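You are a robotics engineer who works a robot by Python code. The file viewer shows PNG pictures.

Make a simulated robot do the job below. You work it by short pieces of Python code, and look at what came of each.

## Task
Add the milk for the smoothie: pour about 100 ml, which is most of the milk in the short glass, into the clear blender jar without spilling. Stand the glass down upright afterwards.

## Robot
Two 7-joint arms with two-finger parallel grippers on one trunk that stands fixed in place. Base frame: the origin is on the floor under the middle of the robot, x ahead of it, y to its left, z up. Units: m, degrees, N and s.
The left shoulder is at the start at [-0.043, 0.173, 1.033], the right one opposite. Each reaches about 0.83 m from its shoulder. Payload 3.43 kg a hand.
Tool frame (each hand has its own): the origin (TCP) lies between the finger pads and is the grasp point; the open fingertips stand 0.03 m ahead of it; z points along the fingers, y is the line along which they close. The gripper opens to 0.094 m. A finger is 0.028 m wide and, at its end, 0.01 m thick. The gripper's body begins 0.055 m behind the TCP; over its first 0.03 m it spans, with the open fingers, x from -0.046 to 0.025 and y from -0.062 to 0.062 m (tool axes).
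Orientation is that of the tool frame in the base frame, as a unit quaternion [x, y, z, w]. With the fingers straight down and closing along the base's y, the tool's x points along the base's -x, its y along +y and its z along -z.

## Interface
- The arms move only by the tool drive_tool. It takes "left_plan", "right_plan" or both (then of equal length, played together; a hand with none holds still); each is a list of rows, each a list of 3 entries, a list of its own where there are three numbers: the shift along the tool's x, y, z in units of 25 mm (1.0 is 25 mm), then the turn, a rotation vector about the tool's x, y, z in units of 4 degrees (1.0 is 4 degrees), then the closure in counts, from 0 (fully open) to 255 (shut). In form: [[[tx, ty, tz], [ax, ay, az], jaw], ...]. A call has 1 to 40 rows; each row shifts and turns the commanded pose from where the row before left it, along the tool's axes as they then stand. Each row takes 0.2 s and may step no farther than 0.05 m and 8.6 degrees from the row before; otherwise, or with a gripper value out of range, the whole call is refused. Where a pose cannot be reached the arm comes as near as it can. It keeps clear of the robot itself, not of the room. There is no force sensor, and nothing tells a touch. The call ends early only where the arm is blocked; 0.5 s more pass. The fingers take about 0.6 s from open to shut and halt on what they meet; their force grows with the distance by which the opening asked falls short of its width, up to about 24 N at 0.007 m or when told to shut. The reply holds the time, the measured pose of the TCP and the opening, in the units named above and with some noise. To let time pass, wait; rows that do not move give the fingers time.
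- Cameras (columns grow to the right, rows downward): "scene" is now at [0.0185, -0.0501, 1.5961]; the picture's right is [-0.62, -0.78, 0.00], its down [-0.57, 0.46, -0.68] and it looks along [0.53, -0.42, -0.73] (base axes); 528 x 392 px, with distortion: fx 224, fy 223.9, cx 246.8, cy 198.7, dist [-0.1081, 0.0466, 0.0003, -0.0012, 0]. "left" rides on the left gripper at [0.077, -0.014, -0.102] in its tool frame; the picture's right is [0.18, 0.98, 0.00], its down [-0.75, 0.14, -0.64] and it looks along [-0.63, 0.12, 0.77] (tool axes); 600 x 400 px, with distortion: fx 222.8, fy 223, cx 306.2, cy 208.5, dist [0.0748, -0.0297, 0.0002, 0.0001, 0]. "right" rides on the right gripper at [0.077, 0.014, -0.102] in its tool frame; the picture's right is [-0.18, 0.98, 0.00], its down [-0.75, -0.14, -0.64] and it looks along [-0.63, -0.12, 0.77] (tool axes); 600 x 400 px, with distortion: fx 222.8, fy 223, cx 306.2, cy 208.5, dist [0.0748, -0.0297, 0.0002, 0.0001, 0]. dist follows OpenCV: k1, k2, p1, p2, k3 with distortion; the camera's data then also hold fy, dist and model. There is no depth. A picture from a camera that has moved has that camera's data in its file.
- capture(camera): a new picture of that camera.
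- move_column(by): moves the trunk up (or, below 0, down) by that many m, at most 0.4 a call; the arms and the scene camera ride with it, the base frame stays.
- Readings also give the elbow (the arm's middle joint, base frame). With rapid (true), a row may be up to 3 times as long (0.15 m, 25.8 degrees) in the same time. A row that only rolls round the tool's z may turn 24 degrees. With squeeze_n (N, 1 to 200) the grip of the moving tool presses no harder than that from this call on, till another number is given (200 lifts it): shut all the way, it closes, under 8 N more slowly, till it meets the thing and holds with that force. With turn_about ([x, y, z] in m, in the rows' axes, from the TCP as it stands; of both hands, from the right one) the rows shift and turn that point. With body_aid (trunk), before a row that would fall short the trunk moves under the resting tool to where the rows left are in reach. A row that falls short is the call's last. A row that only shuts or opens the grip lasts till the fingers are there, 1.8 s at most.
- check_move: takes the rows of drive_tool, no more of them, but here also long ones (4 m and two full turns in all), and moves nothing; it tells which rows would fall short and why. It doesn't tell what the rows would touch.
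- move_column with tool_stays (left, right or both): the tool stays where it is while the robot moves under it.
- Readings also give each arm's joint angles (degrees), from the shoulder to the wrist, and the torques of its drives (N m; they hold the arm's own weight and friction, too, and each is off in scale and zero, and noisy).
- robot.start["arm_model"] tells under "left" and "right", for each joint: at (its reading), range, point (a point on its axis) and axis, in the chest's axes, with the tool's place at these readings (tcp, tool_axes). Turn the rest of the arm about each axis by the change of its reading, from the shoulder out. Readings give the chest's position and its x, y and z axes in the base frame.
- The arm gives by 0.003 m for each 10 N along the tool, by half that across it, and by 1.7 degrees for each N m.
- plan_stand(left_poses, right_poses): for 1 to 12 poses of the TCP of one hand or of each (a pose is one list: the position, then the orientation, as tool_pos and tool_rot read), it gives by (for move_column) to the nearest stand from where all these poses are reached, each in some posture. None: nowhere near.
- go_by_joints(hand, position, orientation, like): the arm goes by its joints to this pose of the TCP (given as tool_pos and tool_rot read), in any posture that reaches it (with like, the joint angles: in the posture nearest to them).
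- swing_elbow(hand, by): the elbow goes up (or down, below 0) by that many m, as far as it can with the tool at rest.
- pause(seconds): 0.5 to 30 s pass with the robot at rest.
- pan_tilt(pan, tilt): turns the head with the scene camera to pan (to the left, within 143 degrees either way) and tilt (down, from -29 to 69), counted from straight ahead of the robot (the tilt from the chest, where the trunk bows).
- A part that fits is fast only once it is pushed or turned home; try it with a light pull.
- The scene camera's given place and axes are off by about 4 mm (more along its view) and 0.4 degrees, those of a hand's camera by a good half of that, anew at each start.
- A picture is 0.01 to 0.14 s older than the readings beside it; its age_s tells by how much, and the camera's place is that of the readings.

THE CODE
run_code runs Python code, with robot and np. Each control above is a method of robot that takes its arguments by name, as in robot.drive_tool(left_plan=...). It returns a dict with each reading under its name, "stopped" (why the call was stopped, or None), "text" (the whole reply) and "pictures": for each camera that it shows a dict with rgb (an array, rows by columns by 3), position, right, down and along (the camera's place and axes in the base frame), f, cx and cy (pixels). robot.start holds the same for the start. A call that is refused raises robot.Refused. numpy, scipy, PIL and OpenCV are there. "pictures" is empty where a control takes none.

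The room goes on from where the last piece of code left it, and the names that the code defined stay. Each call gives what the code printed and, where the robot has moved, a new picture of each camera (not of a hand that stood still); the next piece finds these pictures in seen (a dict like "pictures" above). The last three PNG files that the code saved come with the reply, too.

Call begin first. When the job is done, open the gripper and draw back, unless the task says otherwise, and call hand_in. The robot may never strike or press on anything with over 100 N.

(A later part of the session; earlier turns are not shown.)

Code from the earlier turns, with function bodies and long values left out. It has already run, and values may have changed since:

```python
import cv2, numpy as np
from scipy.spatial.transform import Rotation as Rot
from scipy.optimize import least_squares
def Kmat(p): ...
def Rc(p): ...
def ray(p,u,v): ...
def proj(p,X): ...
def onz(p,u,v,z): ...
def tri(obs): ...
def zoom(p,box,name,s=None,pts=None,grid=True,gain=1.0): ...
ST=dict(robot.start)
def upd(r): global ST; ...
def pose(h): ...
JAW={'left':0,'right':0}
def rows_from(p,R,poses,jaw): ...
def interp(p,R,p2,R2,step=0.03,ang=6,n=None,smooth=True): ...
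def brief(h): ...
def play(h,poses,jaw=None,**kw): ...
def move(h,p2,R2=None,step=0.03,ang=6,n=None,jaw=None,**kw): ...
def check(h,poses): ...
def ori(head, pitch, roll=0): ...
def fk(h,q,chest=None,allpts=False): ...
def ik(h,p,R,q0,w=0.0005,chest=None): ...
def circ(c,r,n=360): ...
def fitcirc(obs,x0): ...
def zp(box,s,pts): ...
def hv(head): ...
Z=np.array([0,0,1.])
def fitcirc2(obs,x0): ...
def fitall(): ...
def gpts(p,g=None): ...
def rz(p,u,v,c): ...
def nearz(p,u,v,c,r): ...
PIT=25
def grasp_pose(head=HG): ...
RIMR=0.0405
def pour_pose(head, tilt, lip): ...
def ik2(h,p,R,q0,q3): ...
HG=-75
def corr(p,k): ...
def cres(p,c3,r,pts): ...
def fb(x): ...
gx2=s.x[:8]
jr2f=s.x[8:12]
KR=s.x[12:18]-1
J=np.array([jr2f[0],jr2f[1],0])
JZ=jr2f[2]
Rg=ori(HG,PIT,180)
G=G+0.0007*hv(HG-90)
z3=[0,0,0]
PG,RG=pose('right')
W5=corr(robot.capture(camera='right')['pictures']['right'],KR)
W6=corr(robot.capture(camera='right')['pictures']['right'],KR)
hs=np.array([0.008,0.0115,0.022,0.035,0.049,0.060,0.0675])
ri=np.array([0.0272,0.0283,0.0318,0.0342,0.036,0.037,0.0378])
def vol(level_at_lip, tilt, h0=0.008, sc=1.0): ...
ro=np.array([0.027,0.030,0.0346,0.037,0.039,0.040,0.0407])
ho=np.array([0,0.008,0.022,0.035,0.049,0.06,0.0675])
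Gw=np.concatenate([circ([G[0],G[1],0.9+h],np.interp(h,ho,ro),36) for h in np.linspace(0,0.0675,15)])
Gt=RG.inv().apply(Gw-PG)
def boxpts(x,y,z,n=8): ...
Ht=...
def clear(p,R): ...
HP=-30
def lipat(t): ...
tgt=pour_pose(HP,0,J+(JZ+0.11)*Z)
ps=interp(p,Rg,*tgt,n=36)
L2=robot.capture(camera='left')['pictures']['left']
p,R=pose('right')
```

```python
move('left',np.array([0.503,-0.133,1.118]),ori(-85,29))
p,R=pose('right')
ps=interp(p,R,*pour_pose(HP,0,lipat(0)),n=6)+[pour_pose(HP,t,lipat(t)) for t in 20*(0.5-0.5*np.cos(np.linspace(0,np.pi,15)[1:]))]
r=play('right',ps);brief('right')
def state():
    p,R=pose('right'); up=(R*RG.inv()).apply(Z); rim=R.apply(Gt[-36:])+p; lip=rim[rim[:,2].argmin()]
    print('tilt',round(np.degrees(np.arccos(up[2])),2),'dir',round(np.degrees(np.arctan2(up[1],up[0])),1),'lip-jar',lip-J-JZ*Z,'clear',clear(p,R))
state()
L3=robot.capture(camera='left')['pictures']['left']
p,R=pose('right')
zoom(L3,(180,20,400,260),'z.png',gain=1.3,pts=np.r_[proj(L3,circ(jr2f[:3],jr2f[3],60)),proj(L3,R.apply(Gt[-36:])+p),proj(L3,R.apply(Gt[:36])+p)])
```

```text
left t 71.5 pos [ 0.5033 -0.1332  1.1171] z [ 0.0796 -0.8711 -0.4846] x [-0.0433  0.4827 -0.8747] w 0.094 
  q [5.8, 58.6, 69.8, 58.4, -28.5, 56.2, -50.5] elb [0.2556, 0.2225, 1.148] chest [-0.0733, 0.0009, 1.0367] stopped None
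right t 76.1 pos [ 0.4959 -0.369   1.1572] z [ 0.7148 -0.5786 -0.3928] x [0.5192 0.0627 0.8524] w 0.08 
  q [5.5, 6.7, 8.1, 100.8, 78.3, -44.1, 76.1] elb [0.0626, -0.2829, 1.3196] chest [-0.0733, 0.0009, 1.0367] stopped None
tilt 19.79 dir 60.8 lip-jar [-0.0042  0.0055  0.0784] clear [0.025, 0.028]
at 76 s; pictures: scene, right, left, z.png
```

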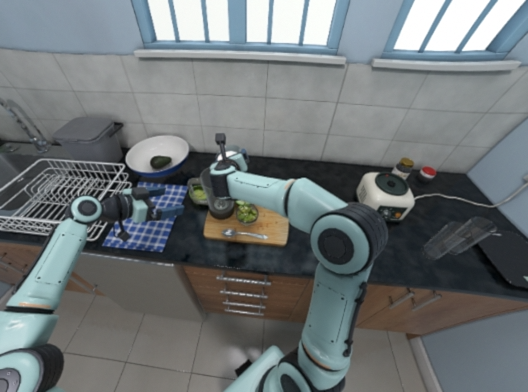

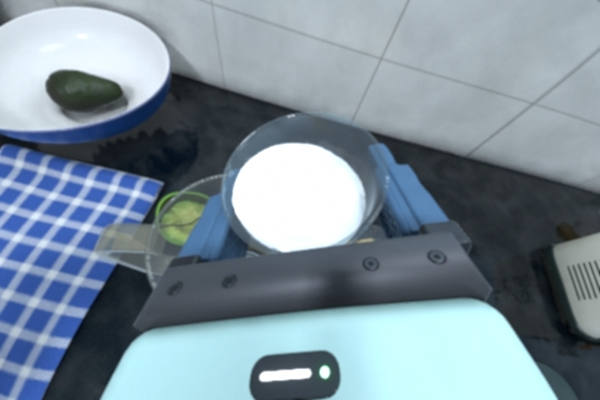

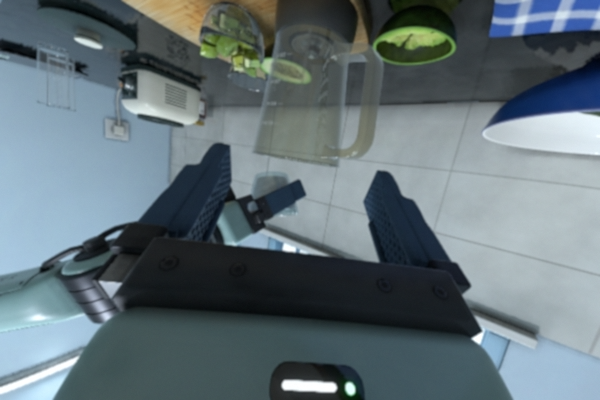

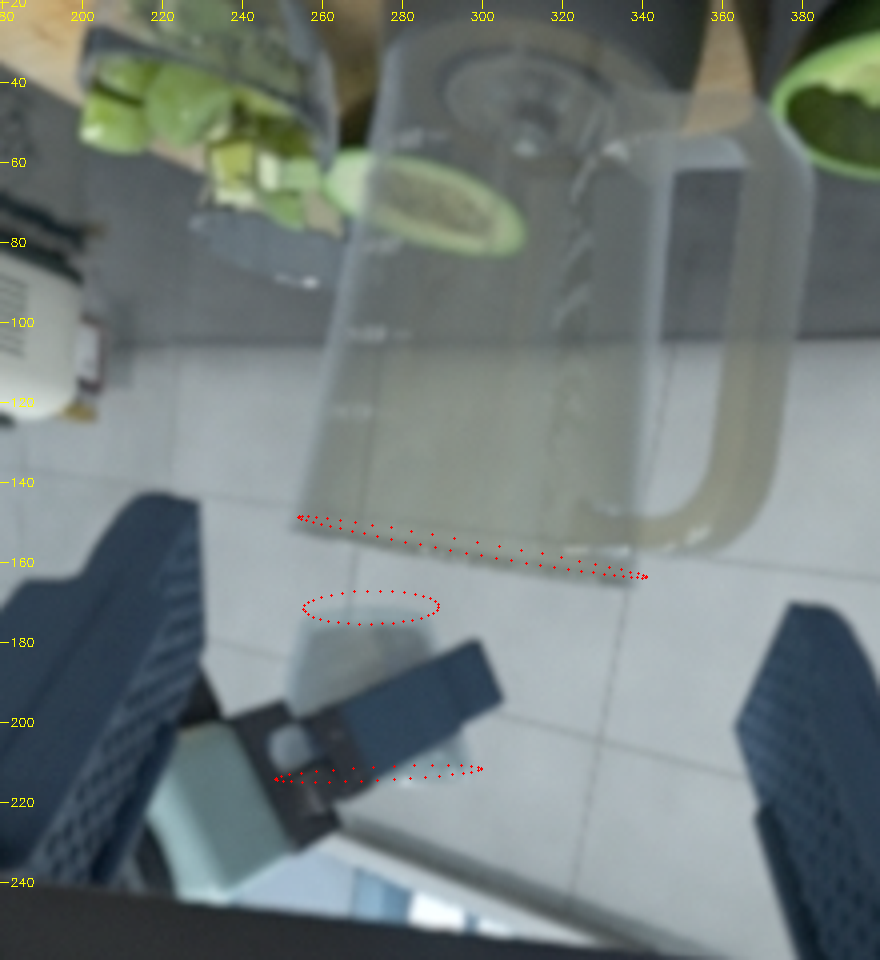

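```python
ps=[pour_pose(HP,t,lipat(t)) for t in 20*(0.5+0.5*np.cos(np.linspace(0,np.pi,15)[1:]))]
r=play('right',ps);brief('right');state()
RIMC_t=RG.inv().apply(G+0.9675*Z-PG)
def pour2(head,delta,tilt,lip):
    d=hv(head+delta); Rt=Rot.from_rotvec(np.radians(tilt)*np.cross(Z,d)); R0=ori(head,PIT,180)
    off=R0.apply(RIMC_t)+RIMR*d
    return np.array(lip)-Rt.apply(off),Rt*R0
def streamclear(p,R,lip):
    X=R.apply(Ht)+p; m=X[:,2]<lip[2]+0.003
    return round(float(np.linalg.norm(X[m,:2]-lip[:2],axis=1).min()),3) if m.any() else None
for head,delta in((-30,90),(-30,45),(-30,30),(-30,15),(-40,25)):
    print('head',head,'delta',delta); q=np.array(ST['right_joint angles'])
    for t in(0,15,28,40,50,60,68):
        p,R=pour2(head,delta,t,lipat(t)); q,e=ik2('right',p,R,q,8)
        print('  ',t,clear(p,R),'stream',streamclear(p,R,lipat(t)),np.round(q),round(e,4))
```

```text
right t 79.9 pos [ 0.4992 -0.3678  1.156 ] z [ 0.7849 -0.4512 -0.4248] x [ 0.3677 -0.2126  0.9053] w 0.08 
  q [8.1, 4.4, 7.2, 101.4, 81.3, -32.1, 91.0] elb [0.0507, -0.2864, 1.3221] chest [-0.0733, 0.0009, 1.0367] stopped None
tilt 0.49 dir -102.1 lip-jar [-0.0275 -0.0766  0.0925] clear [0.025, 0.041]
head -30 delta 90
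   0 [0.024, 0.04] stream 0.0 [  9.   4.   8. 102.  80. -32.  92.] 0.0
   15 [0.026, 0.034] stream 0.0 [  7.   6.   8. 101.  80. -41.  79.] 0.0
   28 [0.025, 0.025] stream 0.0 [  5.   8.   8. 100.  77. -48.  70.] 0.0
   40 [0.025, 0.019] stream 0.001 [  3.  10.   8.  99.  74. -55.  62.] 0.0
   50 [0.028, 0.016] stream 0.002 [  2.  12.   8.  99.  71. -60.  56.] 0.0
   60 [0.034, 0.016] stream 0.004 [  1.  13.   8.  99.  68. -65.  49.] 0.0
   68 [0.041, 0.018] stream 0.005 [  0.  15.   8.  99.  65. -68.  44.] 0.0
head -30 delta 45
   0 [0.024, 0.039] stream 0.01 [  6.   2.   8. 107.  79. -36.  95.] 0.0
   15 [0.026, 0.041] stream 0.007 [  3.   4.   8.  98. 102. -45.  64.] 0.0
   28 [0.025, 0.036] stream 0.009 [ -0.   8.   8.  89. 112. -58.  46.] 0.0
   40 [0.025, 0.031] stream 0.014 [ -2.  14.   8.  78. 116. -71.  33.] 0.0
   50 [0.028, 0.027] stream 0.017 [ -4.  20.   8.  68. 117. -81.  24.] 0.0
   60 [0.034, 0.026] stream 0.021 [ -6.  27.   8.  56. 115. -92.  13.] 0.0
   68 [0.041, 0.028] stream 0.023 [  -7.   34.    8.   44.  112. -101.    4.] 0.0
head -30 delta 30
   0 [0.024, 0.039] stream 0.02 [  4.   2.   8. 108.  79. -38.  96.] 0.0
   15 [0.026, 0.038] stream 0.02 [  1.   4.   8.  97. 107. -46.  63.] 0.0
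   28 [0.025, 0.033] stream 0.021 [ -1.   9.   8.  85. 120. -60.  44.] 0.0
   40 [0.025, 0.029] stream 0.024 [ -2.  15.   8.  72. 126. -75.  31.] 0.0
   50 [0.028, 0.028] stream 0.026 [ -3.  23.   8.  57. 128. -88.  22.] 0.0
   60 [0.034, 0.03] stream 0.029 [  -5.   35.    8.   36.  126. -103.   10.] 0.0
   68 [0.041, 0.034] stream 0.031 [  -7.   47.    8.   13.  119. -113.   -4.] 0.0664
head -30 delta 15
   0 [0.024, 0.039] stream 0.03 [  2.   2.   8. 108.  79. -39.  96.] 0.0
   15 [0.026, 0.036] stream 0.032 [  0.   4.   8.  96. 111. -46.  63.] 0.0
   28 [0.025, 0.034] stream 0.034 [ -1.   9.   8.  83. 127. -60.  45.] 0.0
   40 [0.025, 0.034] stream 0.036 [ -1.  16.   8.  67. 135. -76.  33.] 0.0
   50 [0.028, 0.036] stream 0.038 [ -2.  25.   8.  50. 138. -91.  24.] 0.0
   60 [0.034, 0.039] stream 0.039 [  -4.   44.    8.   13.  135. -113.    9.] 0.0218
   68 [0.041, 0.043] stream 0.04 [  -4.   44.    7.   13.  135. -113.    7.] 0.166
head -40 delta 25
   0 [0.024, 0.039] stream 0.023 [ -2.   6.   8. 104.  82. -52.  99.] 0.0
   15 [0.026, 0.037] stream 0.024 [ -4.   8.   8.  93. 105. -58.  73.] 0.0
   28 [0.025, 0.032] stream 0.026 [ -4.  13.   8.  80. 119. -69.  55.] 0.0
   40 [0.025, 0.03] stream 0.028 [ -5.  20.   8.  65. 126. -83.  41.] 0.0
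   50 [0.028, 0.03] stream 0.03 [ -5.  29.   8.  47. 129. -96.  30.] 0.0
   60 [0.034, 0.033] stream 0.032 [  -7.   46.    8.   13.  125. -114.   12.] 0.0334
   68 [0.041, 0.037] stream 0.034 [  -8.   46.    4.   13.  127. -114.    9.] 0.171
at 80 s; pictures: scene, right
```

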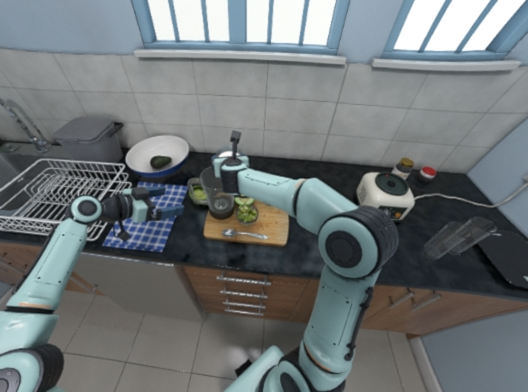

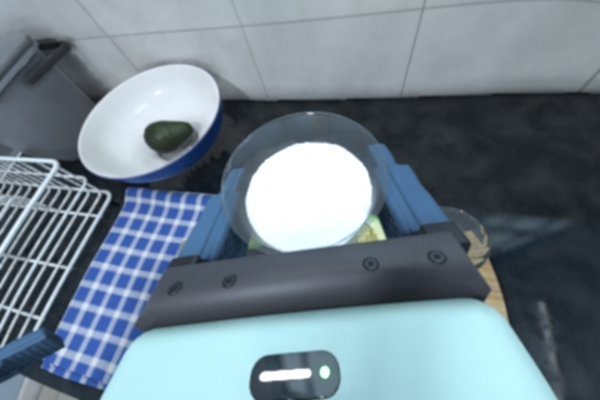

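```python
def lip2(t,head,delta): return J-0.008*hv(head+delta)+(JZ+np.interp(t,[0,28,45,60,80],[0.090,0.072,0.057,0.044,0.036]))*Z
for head,delta in((-25,32),(-20,32),(-15,30),(-10,30)):
    print('head',head,'delta',delta); q=np.array(ST['right_joint angles'])
    path=[]
    for t in(0,15,28,40,50,60,68):
        lp=lip2(t,head,delta); p,R=pour2(head,delta,t,lp); q,e=ik2('right',p,R,q,8); path.append((p,R))
        print('  ',t,clear(p,R),'stream',streamclear(p,R,lp),np.round(q),round(e,4),'cam',np.round(p+R.apply([0.077,0.014,-0.102]),2))
    check('right',path)
```

```text
head -25 delta 32
   0 [0.022, 0.037] stream 0.018 [  8.  -1.   8. 110.  77. -29.  95.] 0.0 cam [ 0.41 -0.33  1.27]
   15 [0.022, 0.035] stream 0.018 [  5.   1.   8. 100. 109. -39.  57.] 0.0 cam [ 0.44 -0.32  1.28]
   28 [0.02, 0.028] stream 0.02 [  2.   6.   8.  89. 122. -54.  39.] 0.0 cam [ 0.46 -0.32  1.29]
   40 [0.018, 0.021] stream 0.022 [ -0.  12.   8.  78. 127. -69.  27.] 0.0 cam [ 0.49 -0.32  1.28]
   50 [0.02, 0.018] stream 0.025 [ -2.  19.   8.  66. 128. -81.  19.] 0.0 cam [ 0.51 -0.31  1.28]
   60 [0.022, 0.017] stream 0.028 [ -3.  27.   8.  52. 127. -94.  10.] 0.0 cam [ 0.54 -0.31  1.27]
   68 [0.028, 0.02] stream 0.029 [  -5.   37.    8.   34.  123. -106.   -0.] 0.0 cam [ 0.55 -0.31  1.26]
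every row is in reach
head -20 delta 32
   0 [0.022, 0.037] stream 0.018 [ 11.  -2.   8. 110.  75. -21.  94.] 0.0 cam [ 0.41 -0.33  1.27]
   15 [0.022, 0.035] stream 0.018 [  8.  -0.   8. 101. 115. -34.  48.] 0.0 cam [ 0.44 -0.33  1.28]
   28 [0.02, 0.028] stream 0.02 [  4.   4.   8.  90. 126. -50.  31.] 0.0 cam [ 0.46 -0.32  1.29]
   40 [0.018, 0.021] stream 0.022 [  2.  10.   8.  79. 129. -65.  21.] 0.0 cam [ 0.49 -0.32  1.28]
   50 [0.02, 0.018] stream 0.025 [ -0.  17.   8.  68. 129. -78.  14.] 0.0 cam [ 0.51 -0.31  1.28]
   60 [0.022, 0.017] stream 0.028 [ -2.  25.   8.  55. 127. -91.   6.] 0.0 cam [ 0.53 -0.31  1.27]
   68 [0.028, 0.02] stream 0.029 [  -4.   34.    8.   40.  124. -102.   -3.] 0.0 cam [ 0.55 -0.3   1.26]
every row is in reach
head -15 delta 30
   0 [0.022, 0.037] stream 0.02 [ 14.  -3.   8. 110.  74. -13.  91.] 0.0 cam [ 0.41 -0.34  1.27]
   15 [0.022, 0.034] stream 0.02 [ 10.  -1.   8. 100. 123. -28.  36.] 0.0 cam [ 0.44 -0.34  1.28]
   28 [0.02, 0.028] stream 0.021 [  7.   3.   8.  90. 132. -46.  22.] 0.0 cam [ 0.46 -0.33  1.29]
   40 [0.018, 0.022] stream 0.024 [  3.  10.   8.  79. 133. -62.  14.] 0.0 cam [ 0.49 -0.32  1.28]
   50 [0.02, 0.019] stream 0.026 [  1.  16.   8.  68. 132. -76.   8.] 0.0 cam [ 0.51 -0.32  1.28]
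   60 [0.022, 0.018] stream 0.029 [ -1.  24.   8.  55. 130. -89.   2.] 0.0 cam [ 0.53 -0.31  1.27]
   68 [0.028, 0.022] stream 0.031 [  -3.   33.    8.   41.  126. -100.   -6.] 0.0 cam [ 0.55 -0.31  1.26]
every row is in reach
head -10 delta 30
   0 [0.022, 0.037] stream 0.02 [ 18.  -3.   8. 109.  76.  -5.  87.] 0.0 cam [ 0.41 -0.35  1.27]
   15 [0.022, 0.034] stream 0.02 [ 14.  -2.   8. 100. 136. -24.  21.] 0.0 cam [ 0.44 -0.34  1.28]
   28 [0.02, 0.028] stream 0.021 [  9.   3.   8.  90. 138. -43.  13.] 0.0 cam [ 0.46 -0.33  1.29]
   40 [0.018, 0.022] stream 0.024 [  5.   9.   8.  79. 136. -59.   7.] 0.0 cam [ 0.49 -0.33  1.28]
   50 [0.02, 0.019] stream 0.026 [  3.  15.   8.  69. 134. -73.   3.] 0.0 cam [ 0.51 -0.32  1.28]
   60 [0.022, 0.018] stream 0.029 [ -0.  23.   8.  57. 131. -86.  -3.] 0.0 cam [ 0.53 -0.31  1.27]
   68 [0.028, 0.022] stream 0.031 [ -2.  30.   8.  45. 127. -97. -10.] 0.0 cam [ 0.55 -0.3   1.26]
every row is in reach
at 80 s; pictures: scene
```

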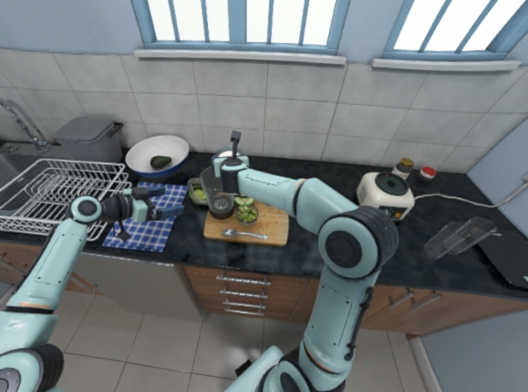

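```python
HP,DL=-22,30
def PP(t): return pour2(HP,DL,t,lip2(t,HP,DL))
p,R=pose('right')
ps=interp(p,R,*PP(0),n=10)+[PP(t) for t in 21*(0.5-0.5*np.cos(np.linspace(0,np.pi,17)[1:]))]
r=play('right',ps,squeeze_n=24);brief('right');state()
r=upd(robot.pause(seconds=1.0))
L4=robot.capture(camera='left')['pictures']['left']; W7=corr(robot.capture(camera='right')['pictures']['right'],KR)
p,R=pose('right')
zoom(L4,(180,20,400,260),'z.png',gain=1.3,pts=np.r_[proj(L4,circ(jr2f[:3],jr2f[3],60)),proj(L4,R.apply(Gt[-36:])+p),proj(L4,R.apply(Gt[:36])+p)])
zoom(W7,(150,60,450,290),'z2.png',pts=np.r_[gpts(W5,gx2)[:60],proj(W7,circ(jr2f[:3],jr2f[3],60))])
```

```text
right t 86.2 pos [ 0.4659 -0.3383  1.1573] z [ 0.6396 -0.3687 -0.6745] x [ 0.6879 -0.1172  0.7163] w 0.0799 
  q [5.6, 2.1, 9.4, 95.6, 119.3, -43.5, 43.2] elb [0.0406, -0.2829, 1.3271] chest [-0.0733, 0.0009, 1.0367] stopped None
tilt 20.7 dir 7.0 lip-jar [-0.0077  0.0028  0.0767] clear [0.021, 0.031]
at 87 s; pictures: scene, right, z.png, z2.png
```

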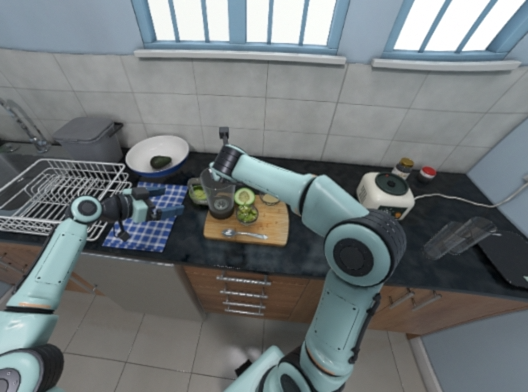

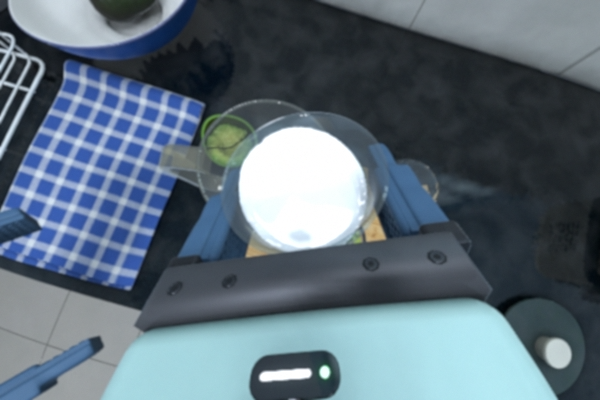

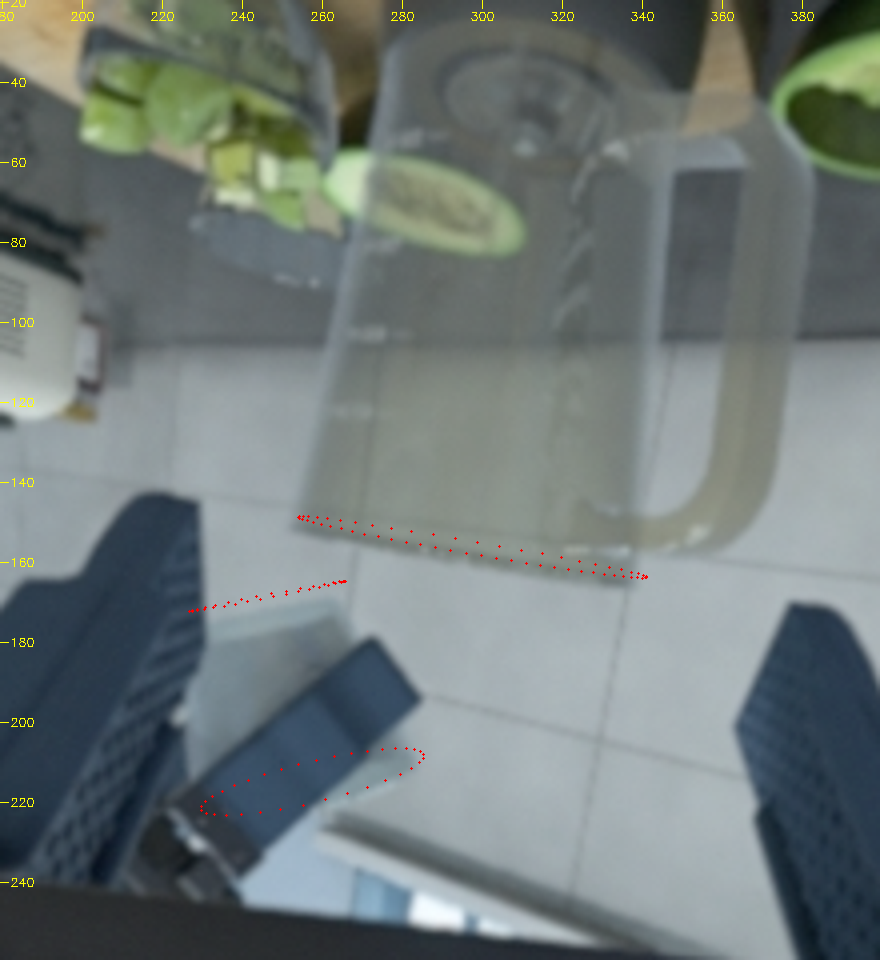

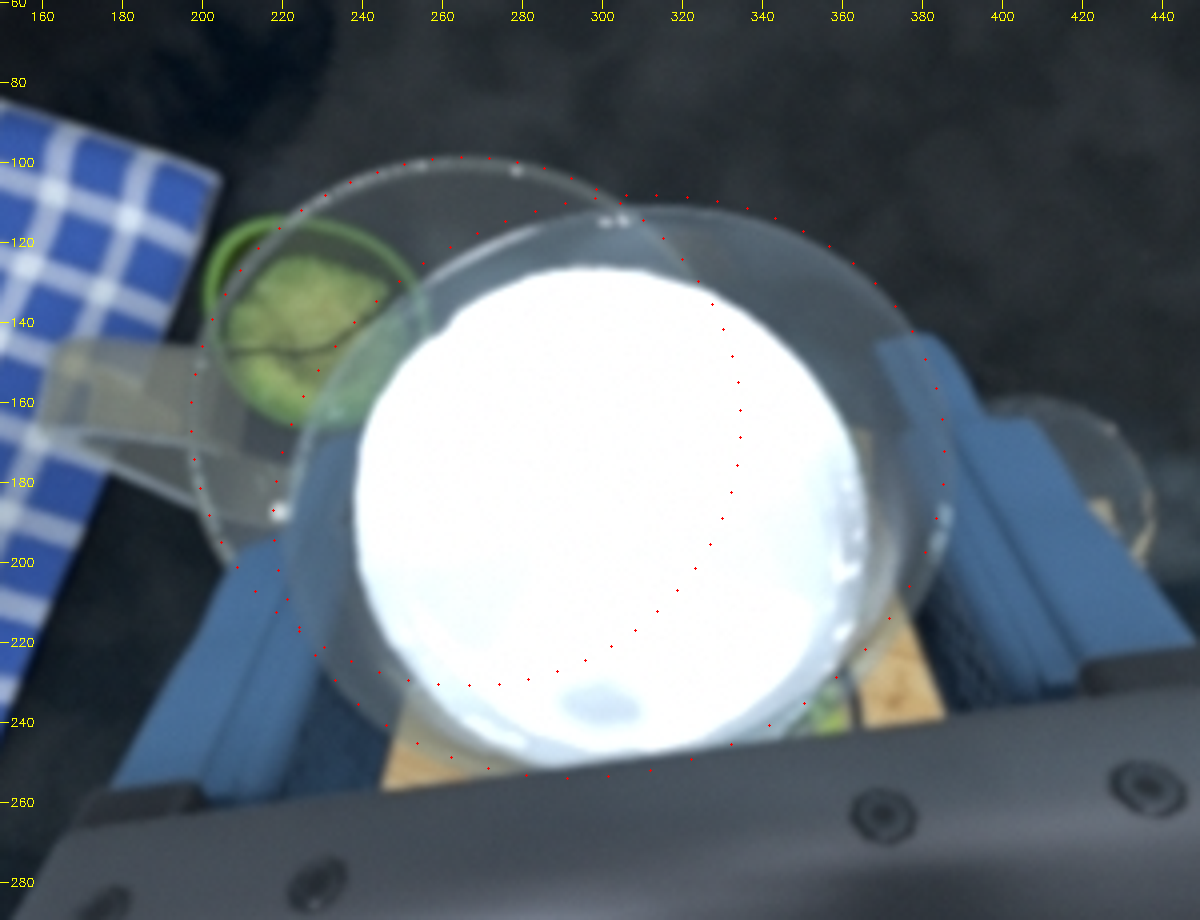

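```python
ts=np.r_[21.6,np.arange(23,58.3,1.6),59.3,60.0]
ps=[PP(t) for t in ts]
back=[PP(t) for t in (58,54,49,44,39,34,29,24,20,17,15)]
print(len(ps))
r1=play('right',ps)
brief('right');state()
PL=r1['pictures'].get('left') or robot.capture(camera='left')['pictures']['left']
PR=r1['pictures'].get('right') or robot.capture(camera='right')['pictures']['right']
Ppose=pose('right')
r2=play('right',back);brief('right');state()
L5=robot.capture(camera='left')['pictures']['left']
zoom(PL,(180,10,400,250),'z.png',gain=1.2)
zoom(PR,(150,40,450,290),'z2.png',pts=gpts(W5,gx2)[:60])
zoom(L5,(240,10,390,110),'z3.png',gain=1.2)
```

```text
26
right t 92.9 pos [ 0.4731 -0.3407  1.1578] z [ 0.0878 -0.4431 -0.8922] x [ 0.9883 -0.0734  0.1337] w 0.0801 
  q [-1.1, 27.3, 10.9, 51.1, 127.1, -94.4, 7.9] elb [0.1639, -0.2567, 1.269] chest [-0.0733, 0.0009, 1.0367] stopped None
tilt 59.92 dir 7.6 lip-jar [-0.0059 -0.0002  0.0425] clear [0.02, 0.017]
right t 95.9 pos [ 0.4659 -0.337   1.1562] z [ 0.7059 -0.3588 -0.6107] x [ 0.6118 -0.1256  0.7809] w 0.0801 
  q [6.3, -0.1, 8.8, 100.6, 112.5, -36.6, 52.4] elb [0.0263, -0.2832, 1.3308] chest [-0.0734, 0.001, 1.0367] stopped None
tilt 14.82 dir 7.0 lip-jar [-0.0089  0.004   0.0808] clear [0.022, 0.033]
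at 96 s; pictures: scene, right, z.png, z2.png, z3.png
```

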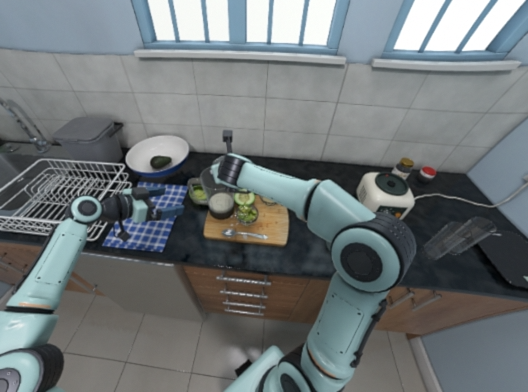

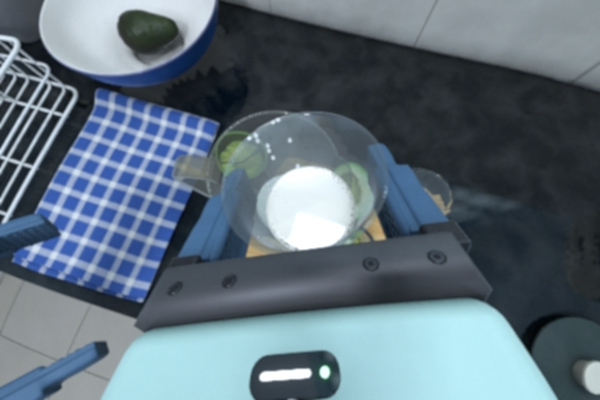

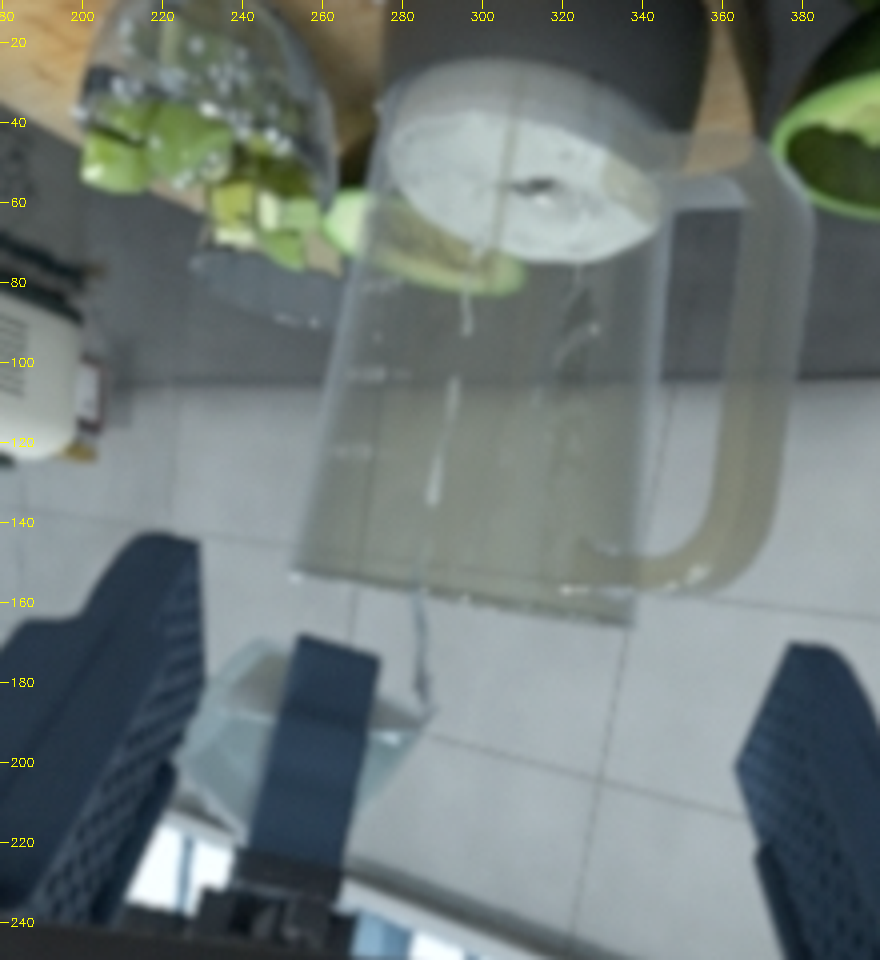

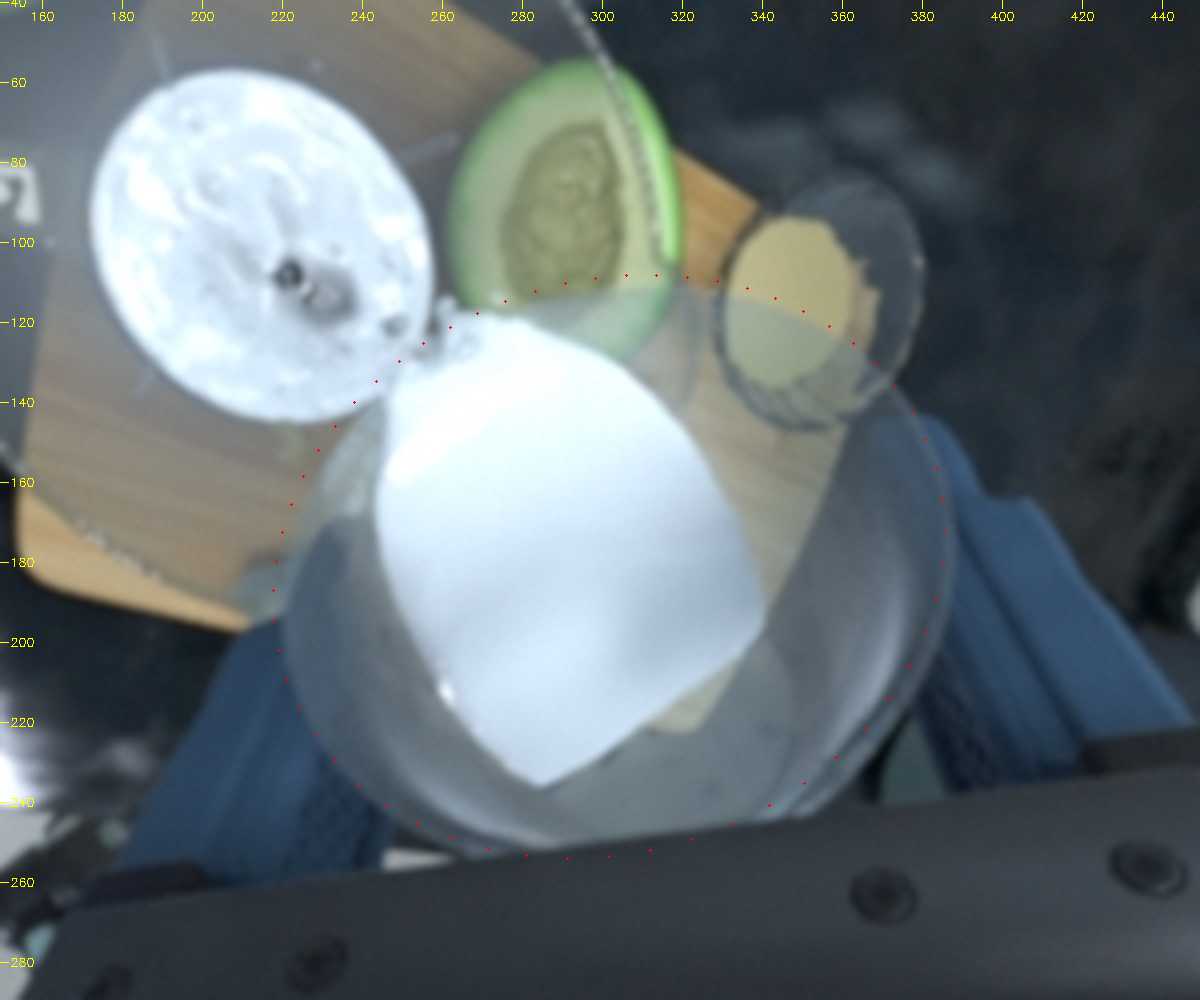

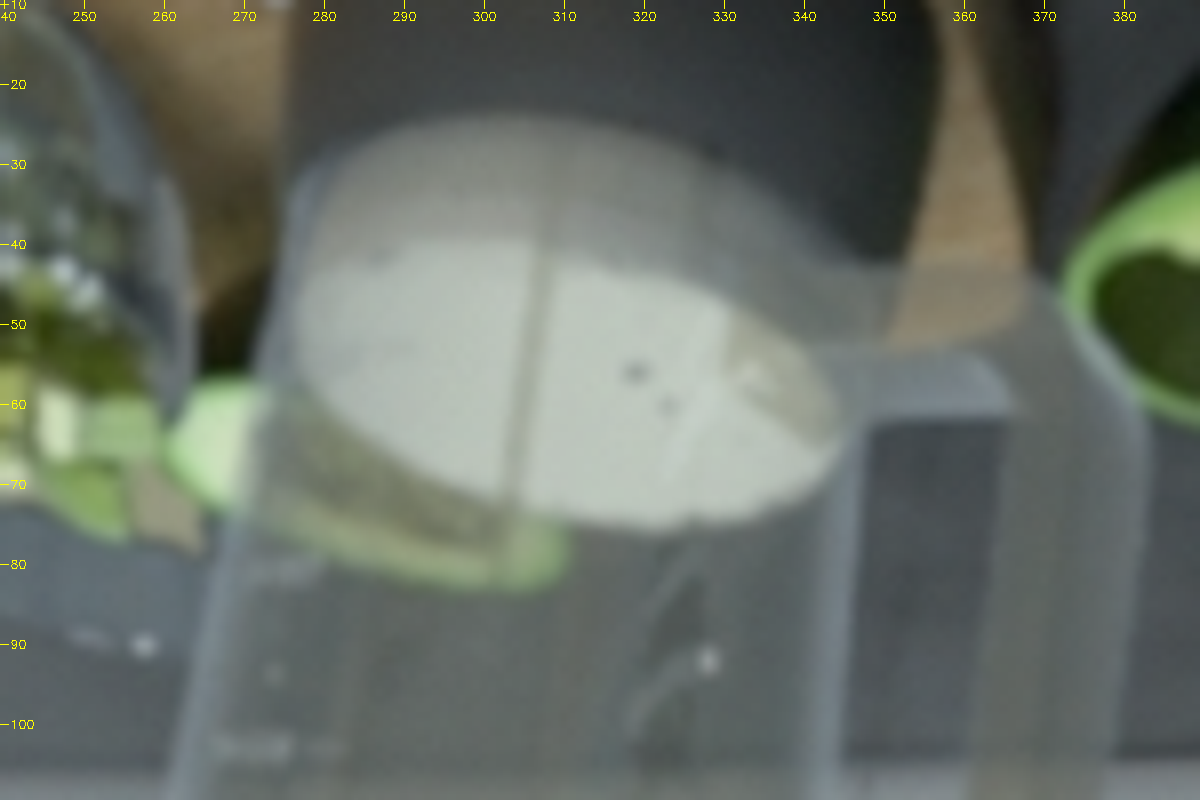

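```python
p,R=pose('right'); p0,R0=PP(0)
r=play('right',interp(p,R,p0+0.01*Z+0.012*hv(HP),R0,n=10));brief('right');state()
r=upd(robot.pause(seconds=2.0))
L6=robot.capture(camera='left')['pictures']['left']; W8=corr(robot.capture(camera='right')['pictures']['right'],KR)
zoom(L6,(260,10,360,90),'z.png',gain=1.2)
zoom(L6,(215,155,305,235),'z2.png',gain=1.0)
zoom(W8,(200,90,400,270),'z3.png')
```

```text
right t 99.8 pos [ 0.4829 -0.3442  1.1645] z [ 0.8403 -0.3416 -0.421 ] x [ 0.3897 -0.1592  0.9071] w 0.08 
  q [8.2, -0.9, 7.0, 106.8, 81.1, -24.7, 88.4] elb [0.0224, -0.2865, 1.3334] chest [-0.0734, 0.0009, 1.0367] stopped None
tilt 0.46 dir -123.6 lip-jar [-0.059  -0.0467  0.1011] clear [0.034, 0.049]
at 102 s; pictures: scene, right, z.png, z2.png, z3.png
```

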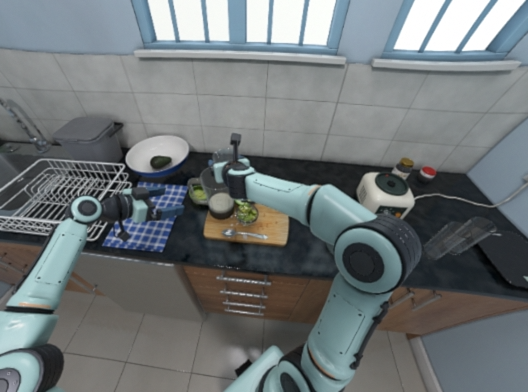

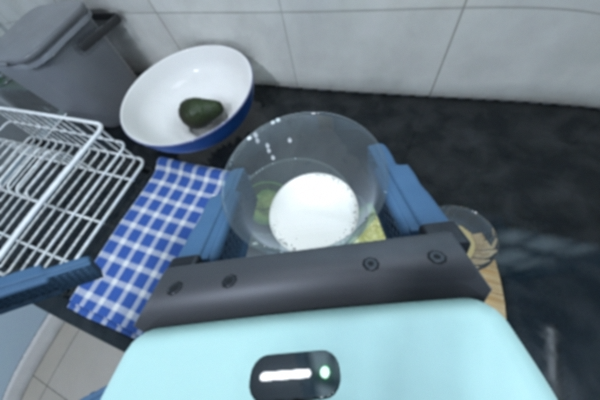

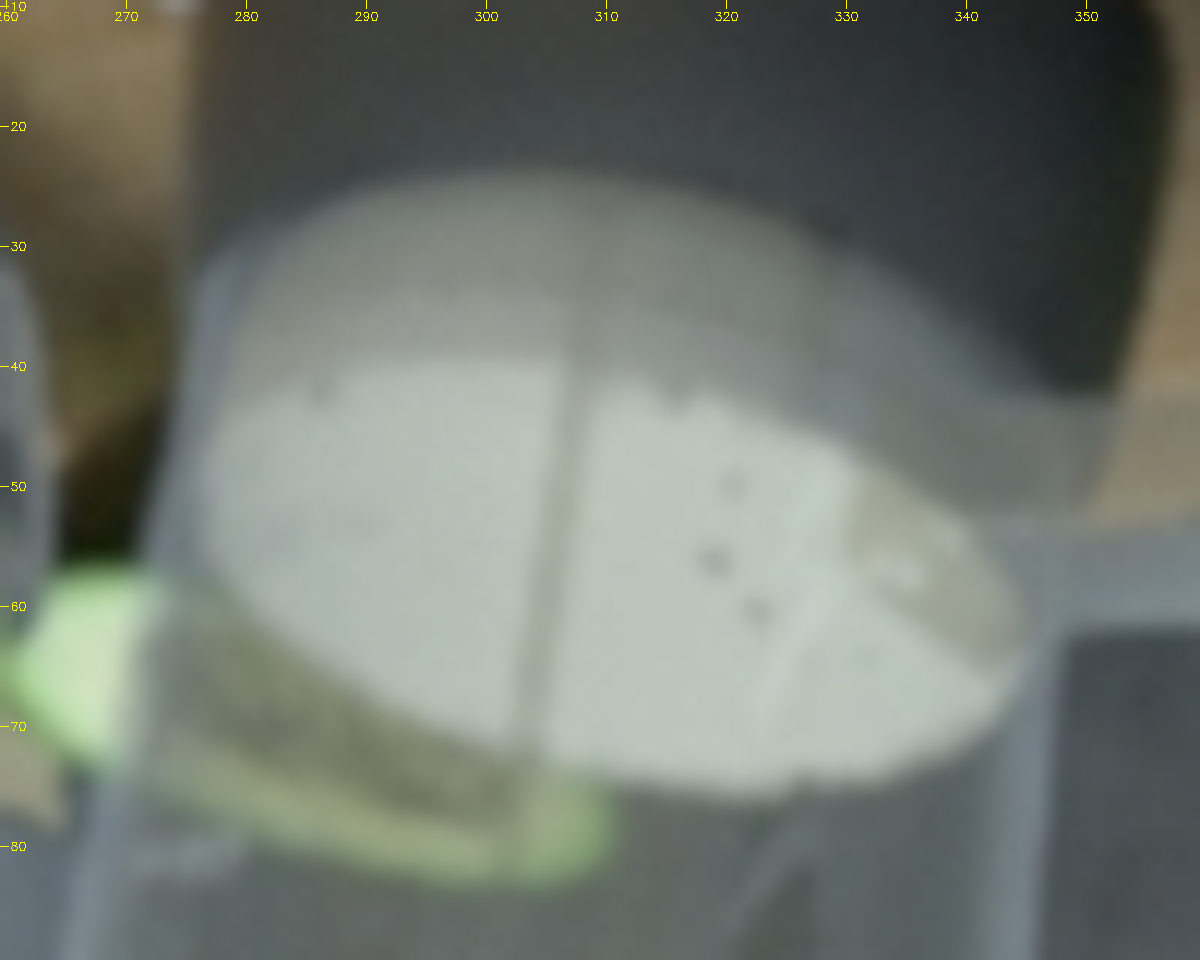

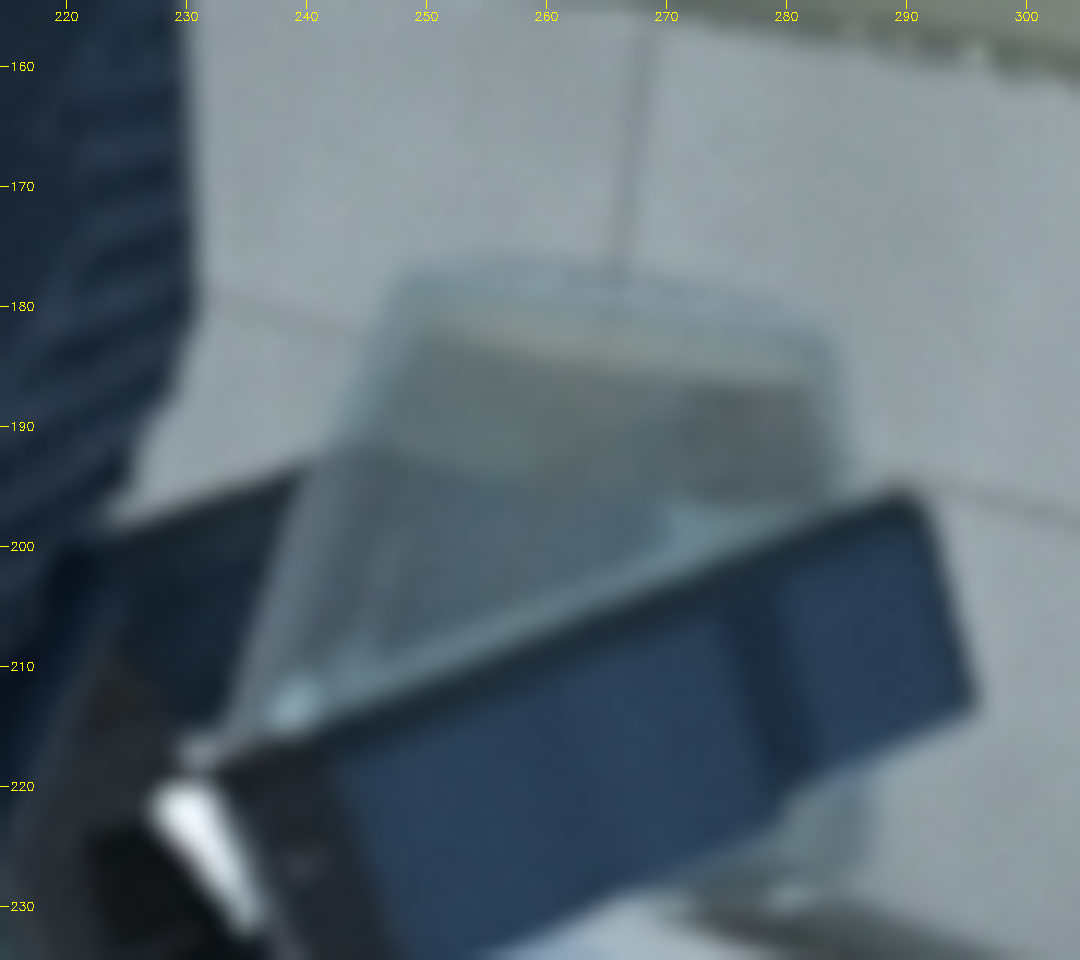

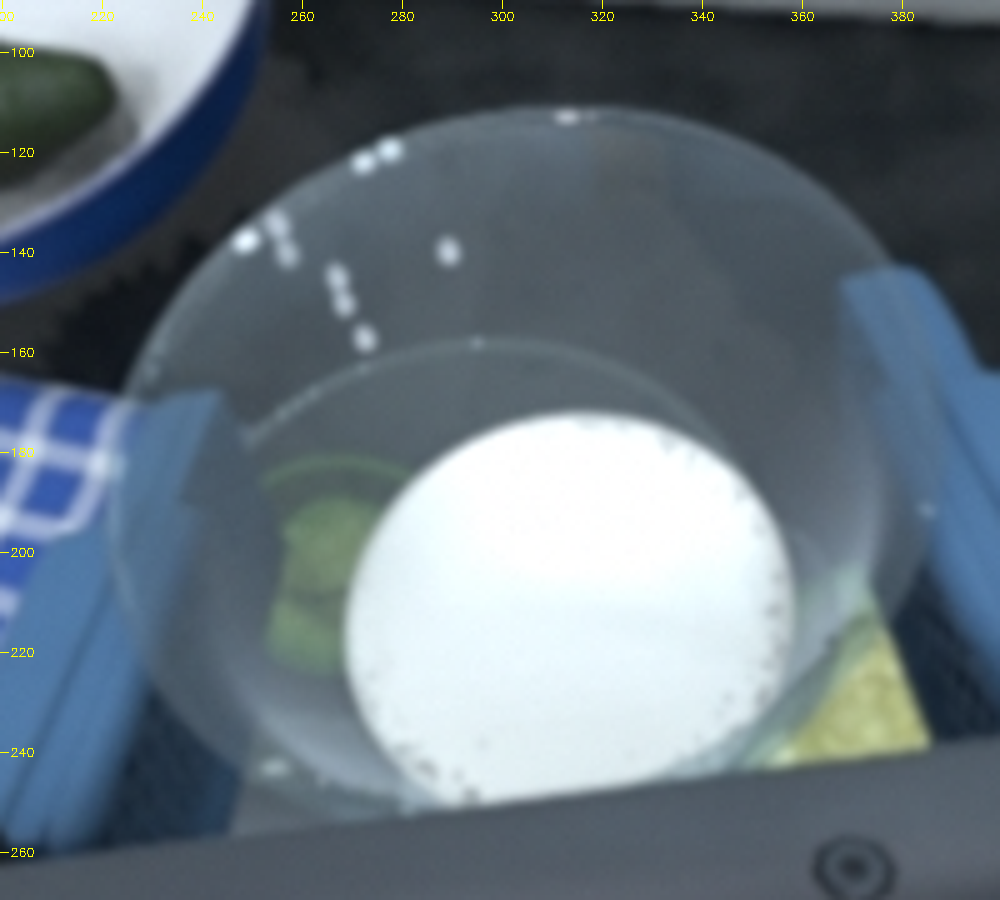

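```python
# rest in the glass, in the frame of the picture taken at the grasp (same place in the hand)
m8=zp((200,90),5,[(345,630),(585,411),(795,600),(400,490),(480,432),(700,448),(765,520),(380,742),(420,787),(760,705)])
r8=zp((200,90),5,[(105,490),(590,104),(300,195),(170,335),(440,125),(750,142),(850,215),(933,490)])
m5=zp((150,60),4,[(381,565),(655,322),(888,530),(440,418),(540,346),(780,358),(860,440),(410,670),(850,655)])
r5=zp((150,60),4,[(281,520),(655,202),(955,470),(350,345),(490,237),(820,245),(900,325)])
def fit_axis(p,pts,c,x0):
    s=least_squares(lambda x:cres(p,[c[0],c[1],x[0]],x[1],pts),x0,x_scale=0.01,diff_step=1e-5); return s.x,np.std(s.fun)
def fit_r(p,pts,r,x0):
    s=least_squares(lambda x:cres(p,x,r,pts),x0,x_scale=0.01,diff_step=1e-5); return s.x,np.std(s.fun)
c5,e=fit_r(W5,r5,0.0405,[G[0],G[1],0.967]);print('rim before',c5,e)
c8,e=fit_r(W5,r8,0.0405,[G[0],G[1],0.967]);print('rim after',c8,e)
def fit_prof(p,pts,x0):
    s=least_squares(lambda x:cres(p,x,np.interp(x[2]-(c5[2]-0.0675),hs,ri),pts),x0,x_scale=0.01,diff_step=1e-5); return s.x,np.std(s.fun)
a,e=fit_prof(W5,m5,[G[0],G[1],0.95]);print('milk before',a,e,vol(a[2]-c5[2],0))
b,e=fit_prof(W5,m8,[G[0],G[1],0.92]);print('milk after',b,e,vol(b[2]-c5[2],0))
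# jar
top=zp((260,10),12,[(203,500),(480,362),(620,378),(850,455),(1027,650),(760,798),(900,778),(480,748),(330,675),(235,590),(300,385)])
flo=zp((260,10),12,[(545,170),(400,185),(300,230),(700,192),(850,255)])
pr=zp((150,40),4,[(90,230),(235,68),(434,285),(290,423),(140,105),(360,120),(135,345),(380,400)])
PRc=corr(PR,KR)
print('top L',fitcirc2([(L6,top)],[J[0],J[1],0.97,0.044])[0],fit_axis(L6,top,J,[0.97,0.044]))
t2,e=fitcirc2([(L6,top),(PRc,pr)],[J[0],J[1],0.97,0.044]);print('top both',t2,e)
for rr in(0.041,0.042,0.043):
    print(rr,[round(nearz(L6,*q,t2,rr),4) for q in flo[:2]+flo[3:4]])
print('near top',[round(nearz(L6,*q,t2,t2[3]),4) for q in top[1:3]])
```

```text
rim before [ 0.3507 -0.7525  0.9676] 0.7235293871336846
rim after [ 0.3504 -0.7534  0.9663] 0.9764075292784102
milk before [ 0.3511 -0.7535  0.9479] 0.47952693869500235 132.34300140739686
milk after [ 0.3517 -0.7544  0.9189] 0.5222737065242076 28.755925885995474
top L [  3.519  -23.2666  -8.4201   3.2243] (array([0.9692, 0.0454]), np.float64(1.1358491333484368))
top both [ 0.5218 -0.331   0.9699  0.0445] [ 0.   0.2  0.  -0.2 -0.6  0.3  0.1  0.2  0.2  0.1  0.6  0.2  0.4 -0.4
 -0.9 -0.5  0.2  0.5  0. ]
0.041 [np.float64(0.9527), np.float64(0.9526), np.float64(0.9528)]
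0.042 [np.float64(0.9533), np.float64(0.9533), np.float64(0.9533)]
0.043 [np.float64(0.9538), np.float64(0.954), np.float64(0.9538)]
near top [np.float64(0.9697), np.float64(0.9699)]
at 102 s; pictures: none, as the robot has not moved
```

```python
p,R=pose('right')
r=move('right',p+0.015*Z,ori(-28,PIT,180),n=6)
r=move('right',G-0.02*hv(HG)+1.15*Z,Rg,n=32)
r=move('right',PG+0.015*Z,Rg,n=22)
W9=corr(robot.capture(camera='right')['pictures']['right'],KR)
zoom(W9,(150,60,450,290),'z.png',gain=1.3,pts=gpts(W5,gx2))
```

```text
right t 103.5 pos [ 0.4844 -0.3435  1.18  ] z [ 0.7998 -0.4252 -0.4237] x [ 0.3743 -0.1985  0.9058] w 0.08 
  q [6.3, 0.0, 9.0, 103.9, 86.1, -33.6, 86.2] elb [0.0283, -0.279, 1.3308] chest [-0.0734, 0.0009, 1.0366] stopped None
right t 110.3 pos [ 0.3437 -0.7354  1.1498] z [ 0.2344 -0.8737 -0.4262] x [ 0.1104 -0.4117  0.9046] w 0.08 
  q [32.7, 16.3, -12.0, 69.5, 109.3, -31.0, 74.8] elb [0.0868, -0.3449, 1.2745] chest [-0.0734, 0.0008, 1.0367] stopped None
right t 115.0 pos [ 0.3497 -0.7507  0.9568] z [ 0.2338 -0.8777 -0.4182] x [ 0.1101 -0.4035  0.9083] w 0.08 
  q [34.0, 33.4, -19.2, 78.2, 64.0, -25.1, 132.0] elb [0.1427, -0.3761, 1.204] chest [-0.0734, 0.0009, 1.0367] stopped None
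at 115 s; pictures: scene, right, z.png
```

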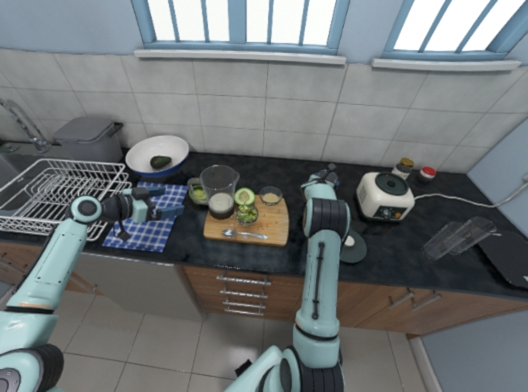

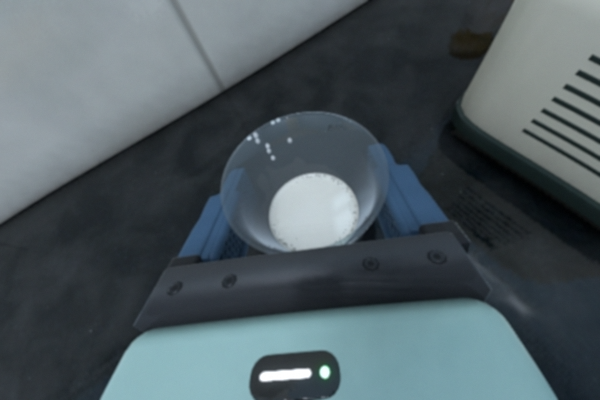

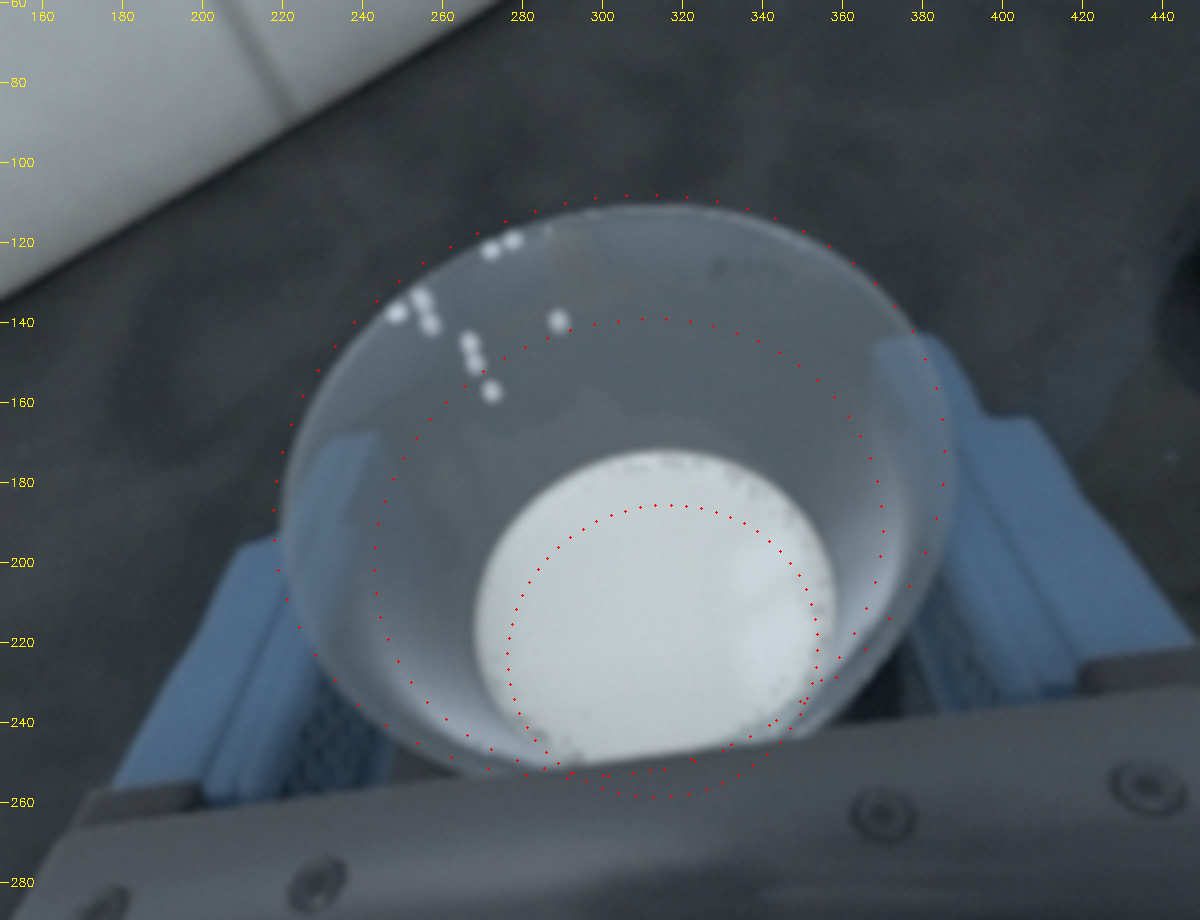

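```python
r=move('right',PG-0.0003*Z,RG,n=10)
print(ST['right_joint torques'])
r=upd(robot.drive_tool(right_plan=[[z3,z3,c] for c in (60,45,33,22,10,0,0,0)])); JAW['right']=0
brief('right')
W10=corr(robot.capture(camera='right')['pictures']['right'],KR)
zoom(W10,(150,60,450,290),'z.png',gain=1.3,pts=gpts(W10,gx2))
```

```text
right t 117.3 pos [ 0.3493 -0.75    0.9402] z [ 0.2297 -0.8782 -0.4196] x [ 0.1144 -0.4038  0.9077] w 0.08 
  q [34.8, 35.0, -18.4, 78.5, 60.9, -26.1, 135.3] elb [0.1485, -0.3765, 1.193] chest [-0.0735, 0.0013, 1.0367] stopped None
[-2.7, -15.73, -0.68, -5.5, -0.08, -0.36, -0.06]
right t 119.5 pos [ 0.3484 -0.7503  0.9385] z [ 0.2404 -0.8734 -0.4234] x [ 0.1193 -0.4063  0.9059] w 0.0943 
  q [35.1, 35.0, -18.2, 78.6, 59.8, -25.7, 136.1] elb [0.1424, -0.3813, 1.1991] chest [-0.0734, 0.001, 1.0366] stopped None
at 120 s; pictures: scene, right, z.png
```

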